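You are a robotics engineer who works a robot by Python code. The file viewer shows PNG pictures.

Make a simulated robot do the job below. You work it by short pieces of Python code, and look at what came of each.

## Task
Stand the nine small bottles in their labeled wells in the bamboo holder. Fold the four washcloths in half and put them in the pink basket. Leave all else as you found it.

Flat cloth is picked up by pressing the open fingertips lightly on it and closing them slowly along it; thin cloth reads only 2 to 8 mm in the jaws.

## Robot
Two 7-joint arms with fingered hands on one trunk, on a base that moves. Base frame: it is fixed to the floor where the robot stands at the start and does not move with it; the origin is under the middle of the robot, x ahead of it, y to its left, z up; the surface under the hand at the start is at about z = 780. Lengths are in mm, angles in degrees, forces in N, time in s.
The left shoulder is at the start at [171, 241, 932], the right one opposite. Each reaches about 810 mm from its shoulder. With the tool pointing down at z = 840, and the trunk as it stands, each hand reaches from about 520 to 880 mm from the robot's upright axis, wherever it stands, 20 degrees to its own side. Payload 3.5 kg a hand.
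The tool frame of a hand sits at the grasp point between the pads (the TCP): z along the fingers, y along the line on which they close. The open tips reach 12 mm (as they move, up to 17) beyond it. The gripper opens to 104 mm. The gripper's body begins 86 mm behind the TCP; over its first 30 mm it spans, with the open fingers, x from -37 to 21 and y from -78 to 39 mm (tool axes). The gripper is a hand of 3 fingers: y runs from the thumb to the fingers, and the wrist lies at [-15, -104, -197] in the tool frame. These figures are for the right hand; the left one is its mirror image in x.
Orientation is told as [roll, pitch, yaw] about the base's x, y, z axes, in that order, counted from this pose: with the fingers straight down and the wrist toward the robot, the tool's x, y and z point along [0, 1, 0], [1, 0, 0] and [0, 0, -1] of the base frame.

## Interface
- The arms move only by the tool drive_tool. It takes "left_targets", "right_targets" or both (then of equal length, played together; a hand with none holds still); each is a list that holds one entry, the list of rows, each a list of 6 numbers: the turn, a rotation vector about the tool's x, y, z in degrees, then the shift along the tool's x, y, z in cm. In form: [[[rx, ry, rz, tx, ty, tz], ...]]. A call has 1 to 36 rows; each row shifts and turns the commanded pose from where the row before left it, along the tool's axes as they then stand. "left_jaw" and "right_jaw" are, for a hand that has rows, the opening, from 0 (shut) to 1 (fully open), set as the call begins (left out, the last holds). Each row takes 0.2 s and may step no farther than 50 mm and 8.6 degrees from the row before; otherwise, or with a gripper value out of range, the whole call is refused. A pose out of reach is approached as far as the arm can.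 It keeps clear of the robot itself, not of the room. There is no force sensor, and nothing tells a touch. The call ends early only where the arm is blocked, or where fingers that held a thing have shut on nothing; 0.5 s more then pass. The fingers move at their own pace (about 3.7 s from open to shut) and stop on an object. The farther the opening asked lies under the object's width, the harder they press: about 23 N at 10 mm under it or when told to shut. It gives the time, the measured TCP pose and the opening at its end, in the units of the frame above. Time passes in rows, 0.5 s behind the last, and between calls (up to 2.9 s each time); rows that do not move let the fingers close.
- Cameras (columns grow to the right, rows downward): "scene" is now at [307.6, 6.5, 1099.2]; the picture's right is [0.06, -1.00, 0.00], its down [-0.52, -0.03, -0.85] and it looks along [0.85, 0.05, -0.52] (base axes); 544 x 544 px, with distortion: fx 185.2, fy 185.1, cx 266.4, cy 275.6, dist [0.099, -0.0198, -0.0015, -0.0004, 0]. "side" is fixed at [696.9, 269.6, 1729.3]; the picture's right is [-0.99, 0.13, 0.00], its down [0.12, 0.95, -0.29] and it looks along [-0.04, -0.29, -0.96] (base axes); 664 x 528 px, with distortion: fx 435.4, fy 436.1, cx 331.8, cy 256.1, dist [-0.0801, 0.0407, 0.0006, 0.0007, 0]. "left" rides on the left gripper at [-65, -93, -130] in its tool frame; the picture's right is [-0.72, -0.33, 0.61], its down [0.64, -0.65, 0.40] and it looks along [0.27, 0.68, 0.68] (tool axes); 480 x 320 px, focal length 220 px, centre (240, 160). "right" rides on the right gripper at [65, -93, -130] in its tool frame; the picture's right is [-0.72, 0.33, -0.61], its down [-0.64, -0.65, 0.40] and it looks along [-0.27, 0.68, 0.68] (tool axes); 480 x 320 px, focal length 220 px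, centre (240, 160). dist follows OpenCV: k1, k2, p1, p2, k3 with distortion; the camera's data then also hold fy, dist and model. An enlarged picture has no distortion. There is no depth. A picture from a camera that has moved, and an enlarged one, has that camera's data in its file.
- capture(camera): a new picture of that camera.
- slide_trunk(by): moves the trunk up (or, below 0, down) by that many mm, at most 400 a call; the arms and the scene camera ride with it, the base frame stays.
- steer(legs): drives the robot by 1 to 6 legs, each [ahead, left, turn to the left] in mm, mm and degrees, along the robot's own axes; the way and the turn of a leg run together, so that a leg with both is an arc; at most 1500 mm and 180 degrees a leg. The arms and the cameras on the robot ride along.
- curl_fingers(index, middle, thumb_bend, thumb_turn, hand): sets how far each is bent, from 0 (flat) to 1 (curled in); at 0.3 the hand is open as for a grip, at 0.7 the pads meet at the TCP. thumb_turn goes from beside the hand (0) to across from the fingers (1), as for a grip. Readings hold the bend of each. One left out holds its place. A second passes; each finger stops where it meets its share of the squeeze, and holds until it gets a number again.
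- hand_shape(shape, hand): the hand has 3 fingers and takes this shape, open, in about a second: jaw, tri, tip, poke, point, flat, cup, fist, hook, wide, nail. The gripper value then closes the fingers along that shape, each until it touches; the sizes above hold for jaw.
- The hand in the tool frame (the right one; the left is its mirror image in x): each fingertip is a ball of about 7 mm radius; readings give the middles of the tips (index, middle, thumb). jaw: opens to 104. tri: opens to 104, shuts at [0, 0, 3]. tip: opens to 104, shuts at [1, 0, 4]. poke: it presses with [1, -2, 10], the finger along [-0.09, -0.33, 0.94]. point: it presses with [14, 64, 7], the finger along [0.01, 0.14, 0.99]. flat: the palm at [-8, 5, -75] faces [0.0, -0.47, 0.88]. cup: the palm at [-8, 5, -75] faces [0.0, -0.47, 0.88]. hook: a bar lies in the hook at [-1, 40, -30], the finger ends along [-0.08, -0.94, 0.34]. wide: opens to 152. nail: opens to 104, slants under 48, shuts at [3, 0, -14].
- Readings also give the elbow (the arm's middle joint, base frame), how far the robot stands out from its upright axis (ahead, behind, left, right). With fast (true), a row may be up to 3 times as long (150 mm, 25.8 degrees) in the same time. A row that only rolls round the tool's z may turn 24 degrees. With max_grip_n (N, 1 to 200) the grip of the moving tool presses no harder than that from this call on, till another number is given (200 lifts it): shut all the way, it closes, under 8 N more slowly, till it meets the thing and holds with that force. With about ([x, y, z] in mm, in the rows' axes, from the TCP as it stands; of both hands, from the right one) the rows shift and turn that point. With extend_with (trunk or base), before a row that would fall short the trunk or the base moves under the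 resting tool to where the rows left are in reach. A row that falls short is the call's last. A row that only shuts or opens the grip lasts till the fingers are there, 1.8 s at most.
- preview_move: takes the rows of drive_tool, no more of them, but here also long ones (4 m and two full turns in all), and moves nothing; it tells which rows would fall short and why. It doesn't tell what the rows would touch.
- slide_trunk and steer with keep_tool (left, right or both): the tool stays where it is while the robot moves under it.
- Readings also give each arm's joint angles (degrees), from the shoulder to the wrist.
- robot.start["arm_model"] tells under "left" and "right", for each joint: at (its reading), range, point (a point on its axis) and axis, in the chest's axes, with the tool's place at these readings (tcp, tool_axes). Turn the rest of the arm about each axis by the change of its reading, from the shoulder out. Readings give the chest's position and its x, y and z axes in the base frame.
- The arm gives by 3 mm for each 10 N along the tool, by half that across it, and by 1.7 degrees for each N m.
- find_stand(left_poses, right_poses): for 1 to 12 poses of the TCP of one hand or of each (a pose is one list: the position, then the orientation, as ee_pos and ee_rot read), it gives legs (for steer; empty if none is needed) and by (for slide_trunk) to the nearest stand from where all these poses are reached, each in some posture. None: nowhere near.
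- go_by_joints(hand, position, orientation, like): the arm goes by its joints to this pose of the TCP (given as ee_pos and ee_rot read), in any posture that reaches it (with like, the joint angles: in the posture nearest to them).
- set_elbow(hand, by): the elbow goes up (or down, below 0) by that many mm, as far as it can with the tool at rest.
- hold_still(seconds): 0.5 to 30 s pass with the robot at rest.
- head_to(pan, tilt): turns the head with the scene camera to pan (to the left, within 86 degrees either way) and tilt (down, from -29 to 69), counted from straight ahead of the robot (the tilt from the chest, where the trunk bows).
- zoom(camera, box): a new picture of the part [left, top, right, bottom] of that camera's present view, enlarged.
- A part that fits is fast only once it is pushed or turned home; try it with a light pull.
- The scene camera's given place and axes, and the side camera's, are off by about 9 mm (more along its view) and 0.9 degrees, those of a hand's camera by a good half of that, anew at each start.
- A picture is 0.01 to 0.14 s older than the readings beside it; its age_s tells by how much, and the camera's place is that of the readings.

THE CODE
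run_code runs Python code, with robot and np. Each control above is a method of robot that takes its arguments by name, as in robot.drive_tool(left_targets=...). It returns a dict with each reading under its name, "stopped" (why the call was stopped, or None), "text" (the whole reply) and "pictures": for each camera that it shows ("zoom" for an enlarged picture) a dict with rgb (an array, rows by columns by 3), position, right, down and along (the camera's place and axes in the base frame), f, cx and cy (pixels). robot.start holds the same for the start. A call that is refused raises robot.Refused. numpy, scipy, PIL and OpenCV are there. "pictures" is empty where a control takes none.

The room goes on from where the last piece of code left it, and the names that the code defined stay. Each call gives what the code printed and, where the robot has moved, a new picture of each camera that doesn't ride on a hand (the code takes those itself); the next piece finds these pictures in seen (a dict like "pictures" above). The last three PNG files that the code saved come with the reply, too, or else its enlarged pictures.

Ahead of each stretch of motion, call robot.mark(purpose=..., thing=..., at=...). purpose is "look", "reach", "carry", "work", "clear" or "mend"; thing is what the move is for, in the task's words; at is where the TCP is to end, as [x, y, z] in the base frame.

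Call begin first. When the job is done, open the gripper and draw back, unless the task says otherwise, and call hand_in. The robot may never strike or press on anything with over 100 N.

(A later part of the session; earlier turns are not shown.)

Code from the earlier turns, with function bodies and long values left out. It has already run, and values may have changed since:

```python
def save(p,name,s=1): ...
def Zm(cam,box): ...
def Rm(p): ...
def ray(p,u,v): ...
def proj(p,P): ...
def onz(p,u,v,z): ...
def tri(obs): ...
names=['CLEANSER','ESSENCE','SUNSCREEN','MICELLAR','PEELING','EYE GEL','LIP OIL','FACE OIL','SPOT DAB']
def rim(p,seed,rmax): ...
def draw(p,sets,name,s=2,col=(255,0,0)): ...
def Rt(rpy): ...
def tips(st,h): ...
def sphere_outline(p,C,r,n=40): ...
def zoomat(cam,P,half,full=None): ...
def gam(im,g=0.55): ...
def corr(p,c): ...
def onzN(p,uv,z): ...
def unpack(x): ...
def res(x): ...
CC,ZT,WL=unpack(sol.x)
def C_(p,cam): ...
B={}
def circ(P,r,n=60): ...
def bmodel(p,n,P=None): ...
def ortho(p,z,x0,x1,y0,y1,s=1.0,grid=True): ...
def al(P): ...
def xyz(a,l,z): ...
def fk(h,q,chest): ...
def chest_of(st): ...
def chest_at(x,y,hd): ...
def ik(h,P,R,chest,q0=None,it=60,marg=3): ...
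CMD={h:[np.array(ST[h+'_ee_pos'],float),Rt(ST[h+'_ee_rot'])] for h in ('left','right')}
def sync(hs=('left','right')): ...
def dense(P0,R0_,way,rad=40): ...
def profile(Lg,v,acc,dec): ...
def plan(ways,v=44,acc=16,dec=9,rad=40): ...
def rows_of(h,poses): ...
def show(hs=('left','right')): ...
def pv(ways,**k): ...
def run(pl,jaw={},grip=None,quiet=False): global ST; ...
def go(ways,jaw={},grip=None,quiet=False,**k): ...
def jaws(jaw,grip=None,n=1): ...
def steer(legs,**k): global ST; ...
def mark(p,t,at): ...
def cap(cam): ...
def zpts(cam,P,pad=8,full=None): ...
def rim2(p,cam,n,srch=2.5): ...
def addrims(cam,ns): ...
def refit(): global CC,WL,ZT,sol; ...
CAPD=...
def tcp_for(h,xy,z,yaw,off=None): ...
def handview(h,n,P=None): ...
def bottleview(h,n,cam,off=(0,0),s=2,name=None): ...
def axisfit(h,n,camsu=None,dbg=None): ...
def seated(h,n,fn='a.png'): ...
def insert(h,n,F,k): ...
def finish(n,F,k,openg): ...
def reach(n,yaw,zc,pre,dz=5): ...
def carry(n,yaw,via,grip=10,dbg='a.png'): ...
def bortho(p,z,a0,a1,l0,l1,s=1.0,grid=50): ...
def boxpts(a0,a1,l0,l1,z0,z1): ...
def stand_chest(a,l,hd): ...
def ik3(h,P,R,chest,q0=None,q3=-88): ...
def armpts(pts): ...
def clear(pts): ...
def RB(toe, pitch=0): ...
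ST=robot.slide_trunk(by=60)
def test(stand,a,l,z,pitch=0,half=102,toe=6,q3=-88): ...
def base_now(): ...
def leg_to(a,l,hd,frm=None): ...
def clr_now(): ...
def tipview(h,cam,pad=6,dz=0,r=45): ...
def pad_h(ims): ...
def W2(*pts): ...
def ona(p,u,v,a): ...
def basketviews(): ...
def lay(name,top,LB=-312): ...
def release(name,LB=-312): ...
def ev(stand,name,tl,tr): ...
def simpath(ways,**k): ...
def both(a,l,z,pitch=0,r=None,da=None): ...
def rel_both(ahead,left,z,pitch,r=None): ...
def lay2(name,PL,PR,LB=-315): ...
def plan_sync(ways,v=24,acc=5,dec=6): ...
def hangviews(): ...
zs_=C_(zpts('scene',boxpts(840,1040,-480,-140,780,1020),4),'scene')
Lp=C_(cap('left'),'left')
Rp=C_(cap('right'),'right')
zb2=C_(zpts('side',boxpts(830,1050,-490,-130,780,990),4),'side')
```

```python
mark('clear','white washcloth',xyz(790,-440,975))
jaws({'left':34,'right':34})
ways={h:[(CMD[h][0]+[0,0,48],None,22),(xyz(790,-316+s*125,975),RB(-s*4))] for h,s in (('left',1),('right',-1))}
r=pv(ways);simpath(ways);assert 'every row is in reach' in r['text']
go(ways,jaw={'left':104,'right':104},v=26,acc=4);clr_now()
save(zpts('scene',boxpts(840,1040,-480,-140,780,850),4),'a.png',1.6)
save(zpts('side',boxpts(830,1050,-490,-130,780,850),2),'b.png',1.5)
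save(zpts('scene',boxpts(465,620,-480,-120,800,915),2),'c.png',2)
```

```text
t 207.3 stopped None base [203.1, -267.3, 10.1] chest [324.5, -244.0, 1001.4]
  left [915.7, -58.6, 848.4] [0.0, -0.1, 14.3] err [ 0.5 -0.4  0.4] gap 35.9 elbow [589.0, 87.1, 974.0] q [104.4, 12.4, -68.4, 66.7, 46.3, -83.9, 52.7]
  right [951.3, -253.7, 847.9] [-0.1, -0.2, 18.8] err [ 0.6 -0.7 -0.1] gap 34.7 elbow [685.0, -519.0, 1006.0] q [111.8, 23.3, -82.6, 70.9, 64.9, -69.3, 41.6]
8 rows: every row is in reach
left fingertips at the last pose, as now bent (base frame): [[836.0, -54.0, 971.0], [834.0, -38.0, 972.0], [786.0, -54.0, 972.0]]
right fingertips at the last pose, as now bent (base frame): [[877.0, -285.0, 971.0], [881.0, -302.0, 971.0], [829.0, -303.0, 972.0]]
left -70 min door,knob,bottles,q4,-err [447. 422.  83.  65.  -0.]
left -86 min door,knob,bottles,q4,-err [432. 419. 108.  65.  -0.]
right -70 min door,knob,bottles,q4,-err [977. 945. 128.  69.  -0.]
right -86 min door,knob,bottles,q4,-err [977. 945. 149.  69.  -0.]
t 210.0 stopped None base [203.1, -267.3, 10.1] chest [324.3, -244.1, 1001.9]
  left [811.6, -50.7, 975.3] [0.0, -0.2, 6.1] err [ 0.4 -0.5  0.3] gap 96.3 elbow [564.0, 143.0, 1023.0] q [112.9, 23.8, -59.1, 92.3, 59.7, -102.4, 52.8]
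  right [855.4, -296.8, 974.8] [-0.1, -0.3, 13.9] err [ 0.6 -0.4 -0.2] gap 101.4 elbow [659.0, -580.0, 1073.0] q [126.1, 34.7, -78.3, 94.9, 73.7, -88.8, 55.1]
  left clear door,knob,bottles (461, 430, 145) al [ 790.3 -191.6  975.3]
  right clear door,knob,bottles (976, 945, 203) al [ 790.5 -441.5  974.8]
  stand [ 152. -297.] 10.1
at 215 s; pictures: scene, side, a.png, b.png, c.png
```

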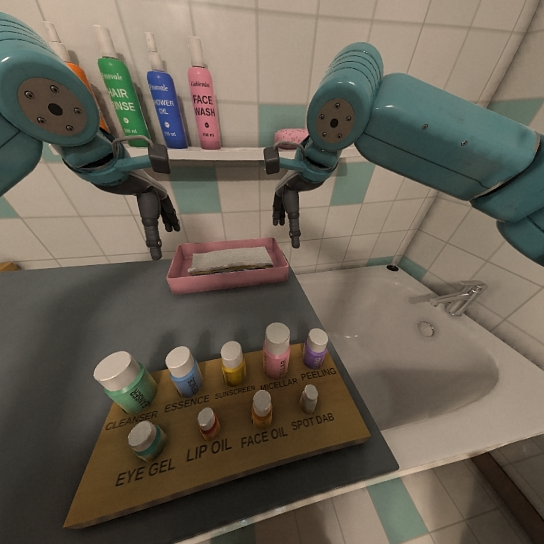

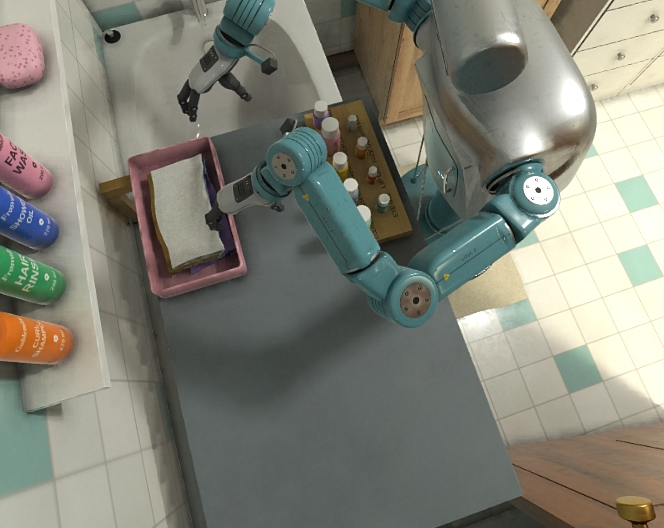

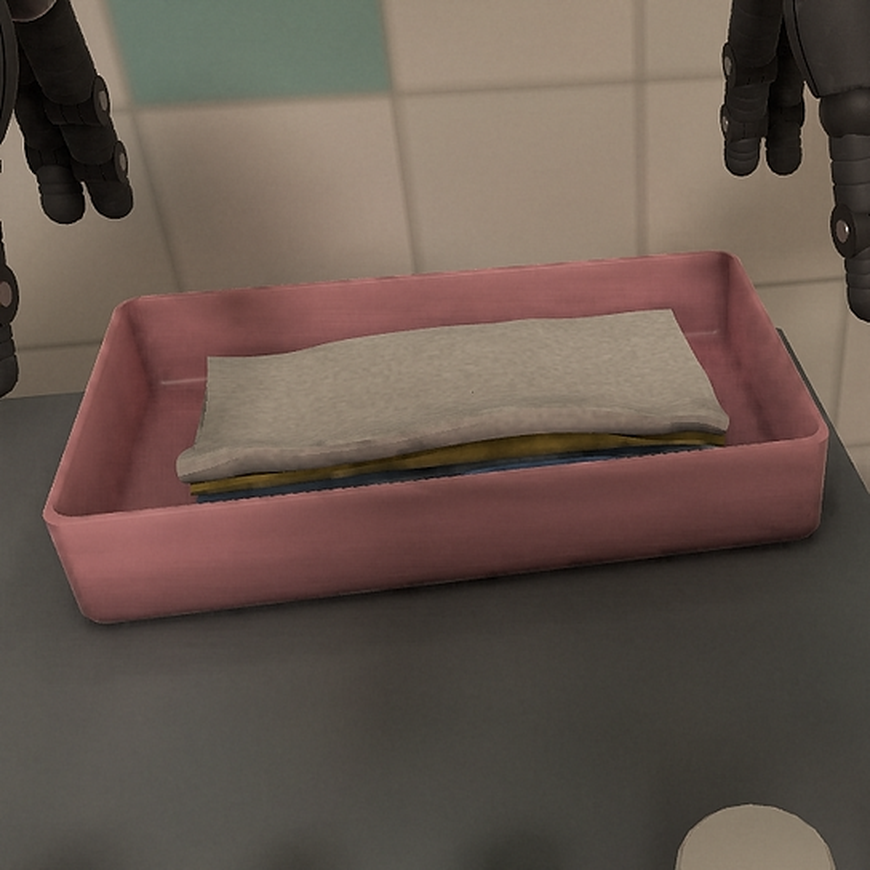

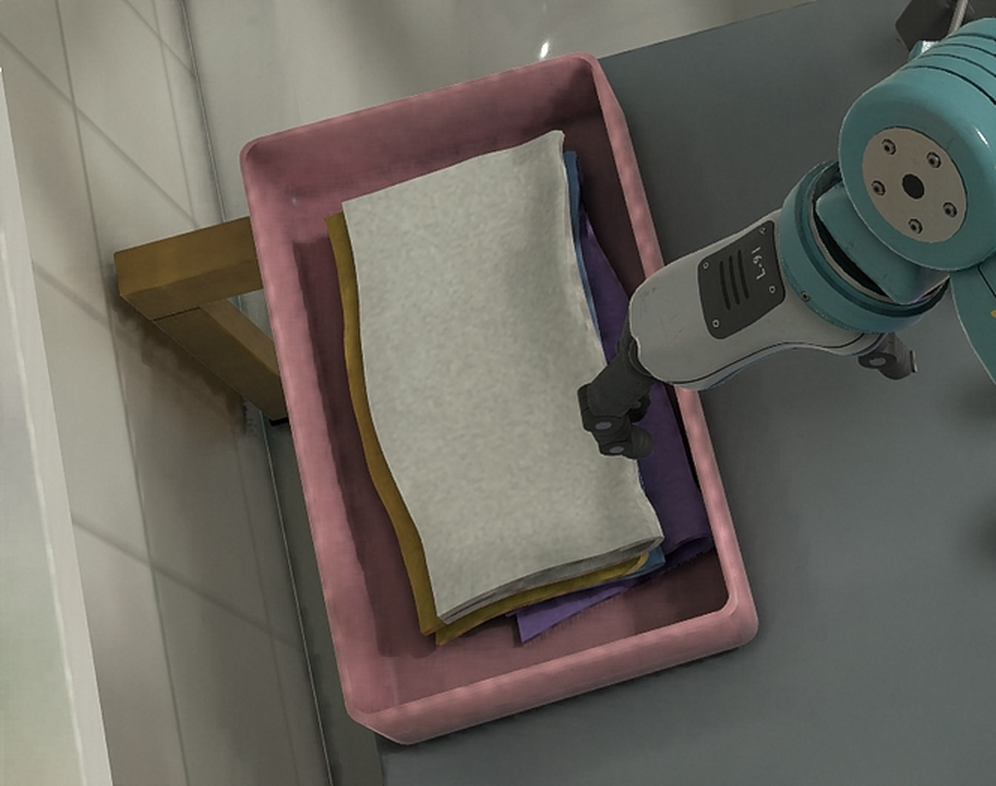

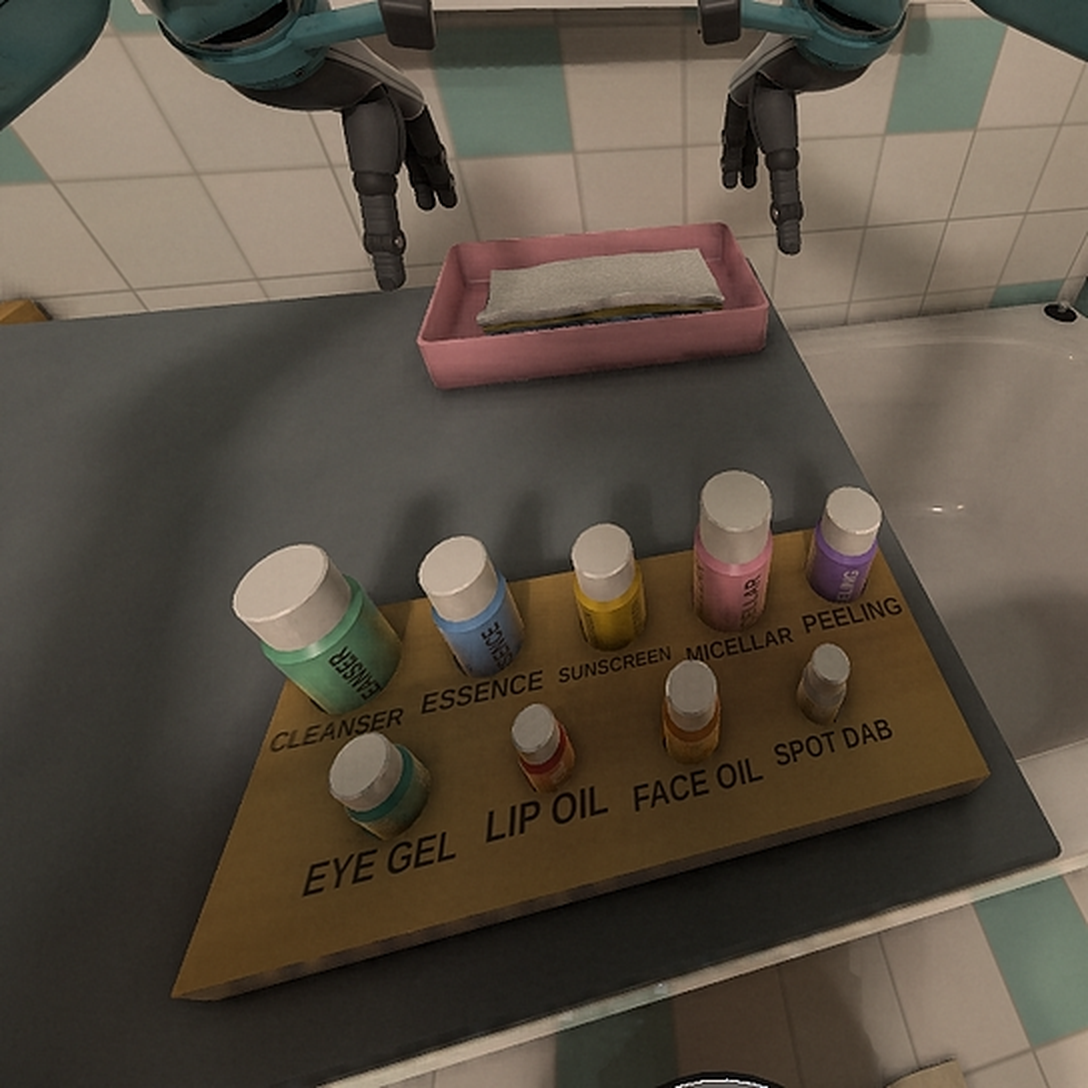

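```python
ims=[]
for cam,s in (('scene',2),('side',1.6)):
    z=zpts(cam,np.vstack([circ([*WL[n][:2],zz_],WL[n][2],8) for n in names for zz_ in (813,B[n][2]+8)]),2);q=C_(z,cam)
    ims.append(draw(z,[proj(q,circ([*WL[n][:2],B[n][2]+6.5],CAPD[n]/2,30))-.5 for n in names],None,s))
save(ims[0],'a.png');save(ims[1],'b.png')
save(gam(pad_h([cap('left')['rgb'],cap('right')['rgb']]),.8),'c.png',1.6)
```

```text
at 221 s; pictures: a.png, b.png, c.png
```

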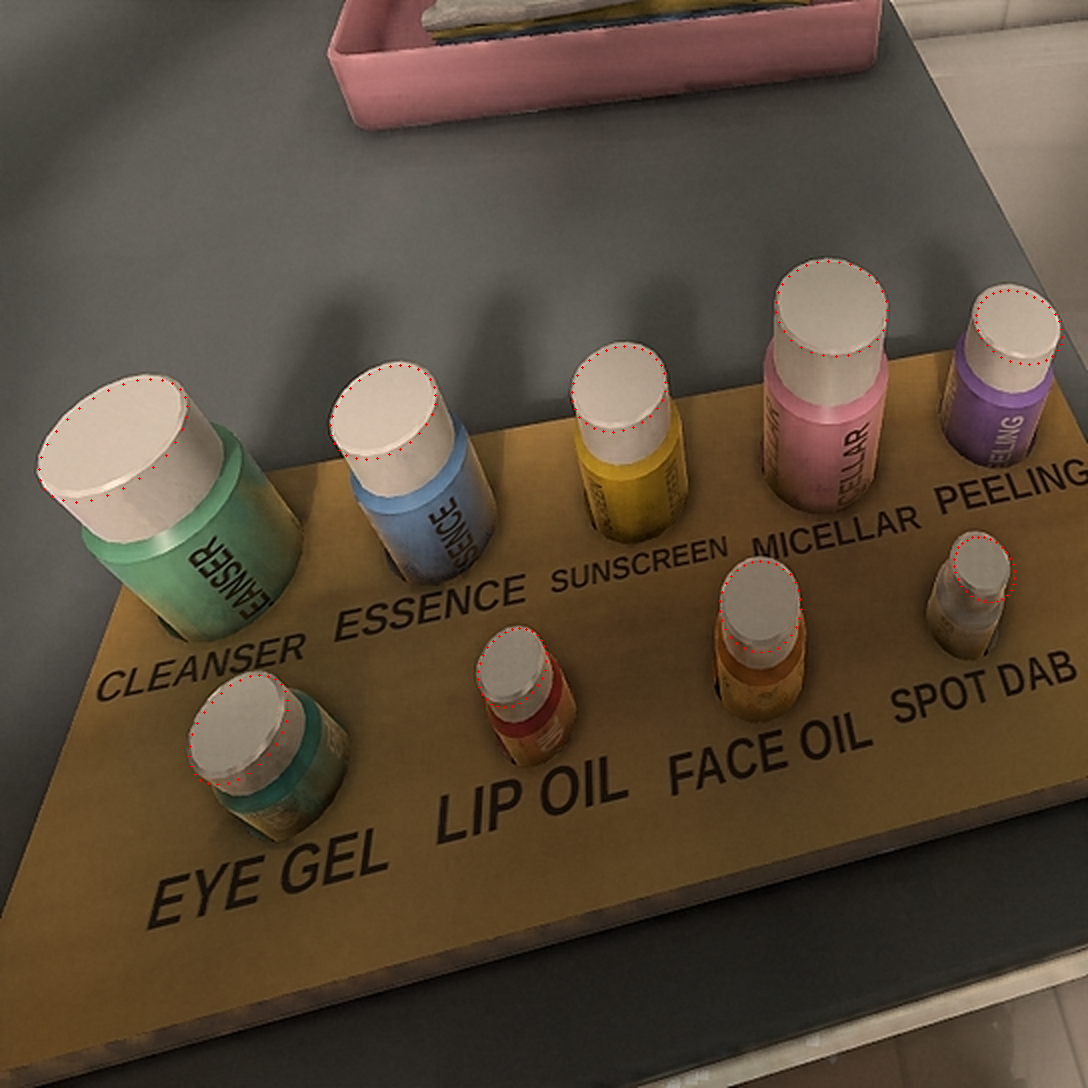

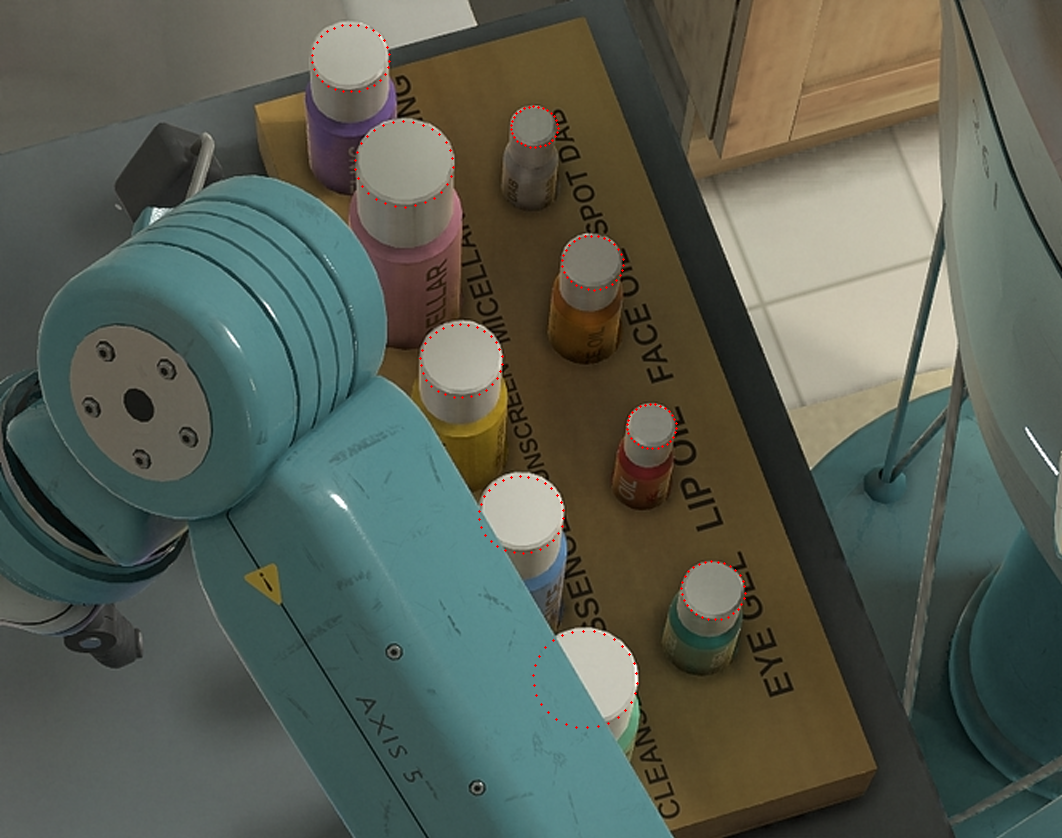

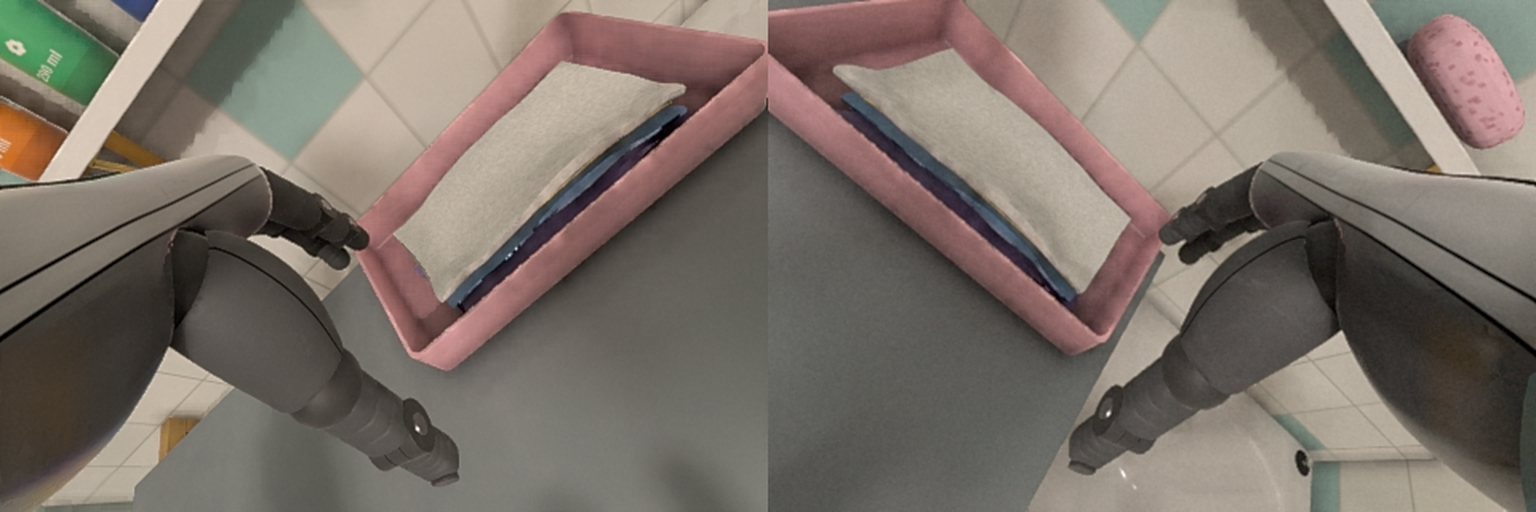

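Request:
hand_in()

```text
Handed in.
```

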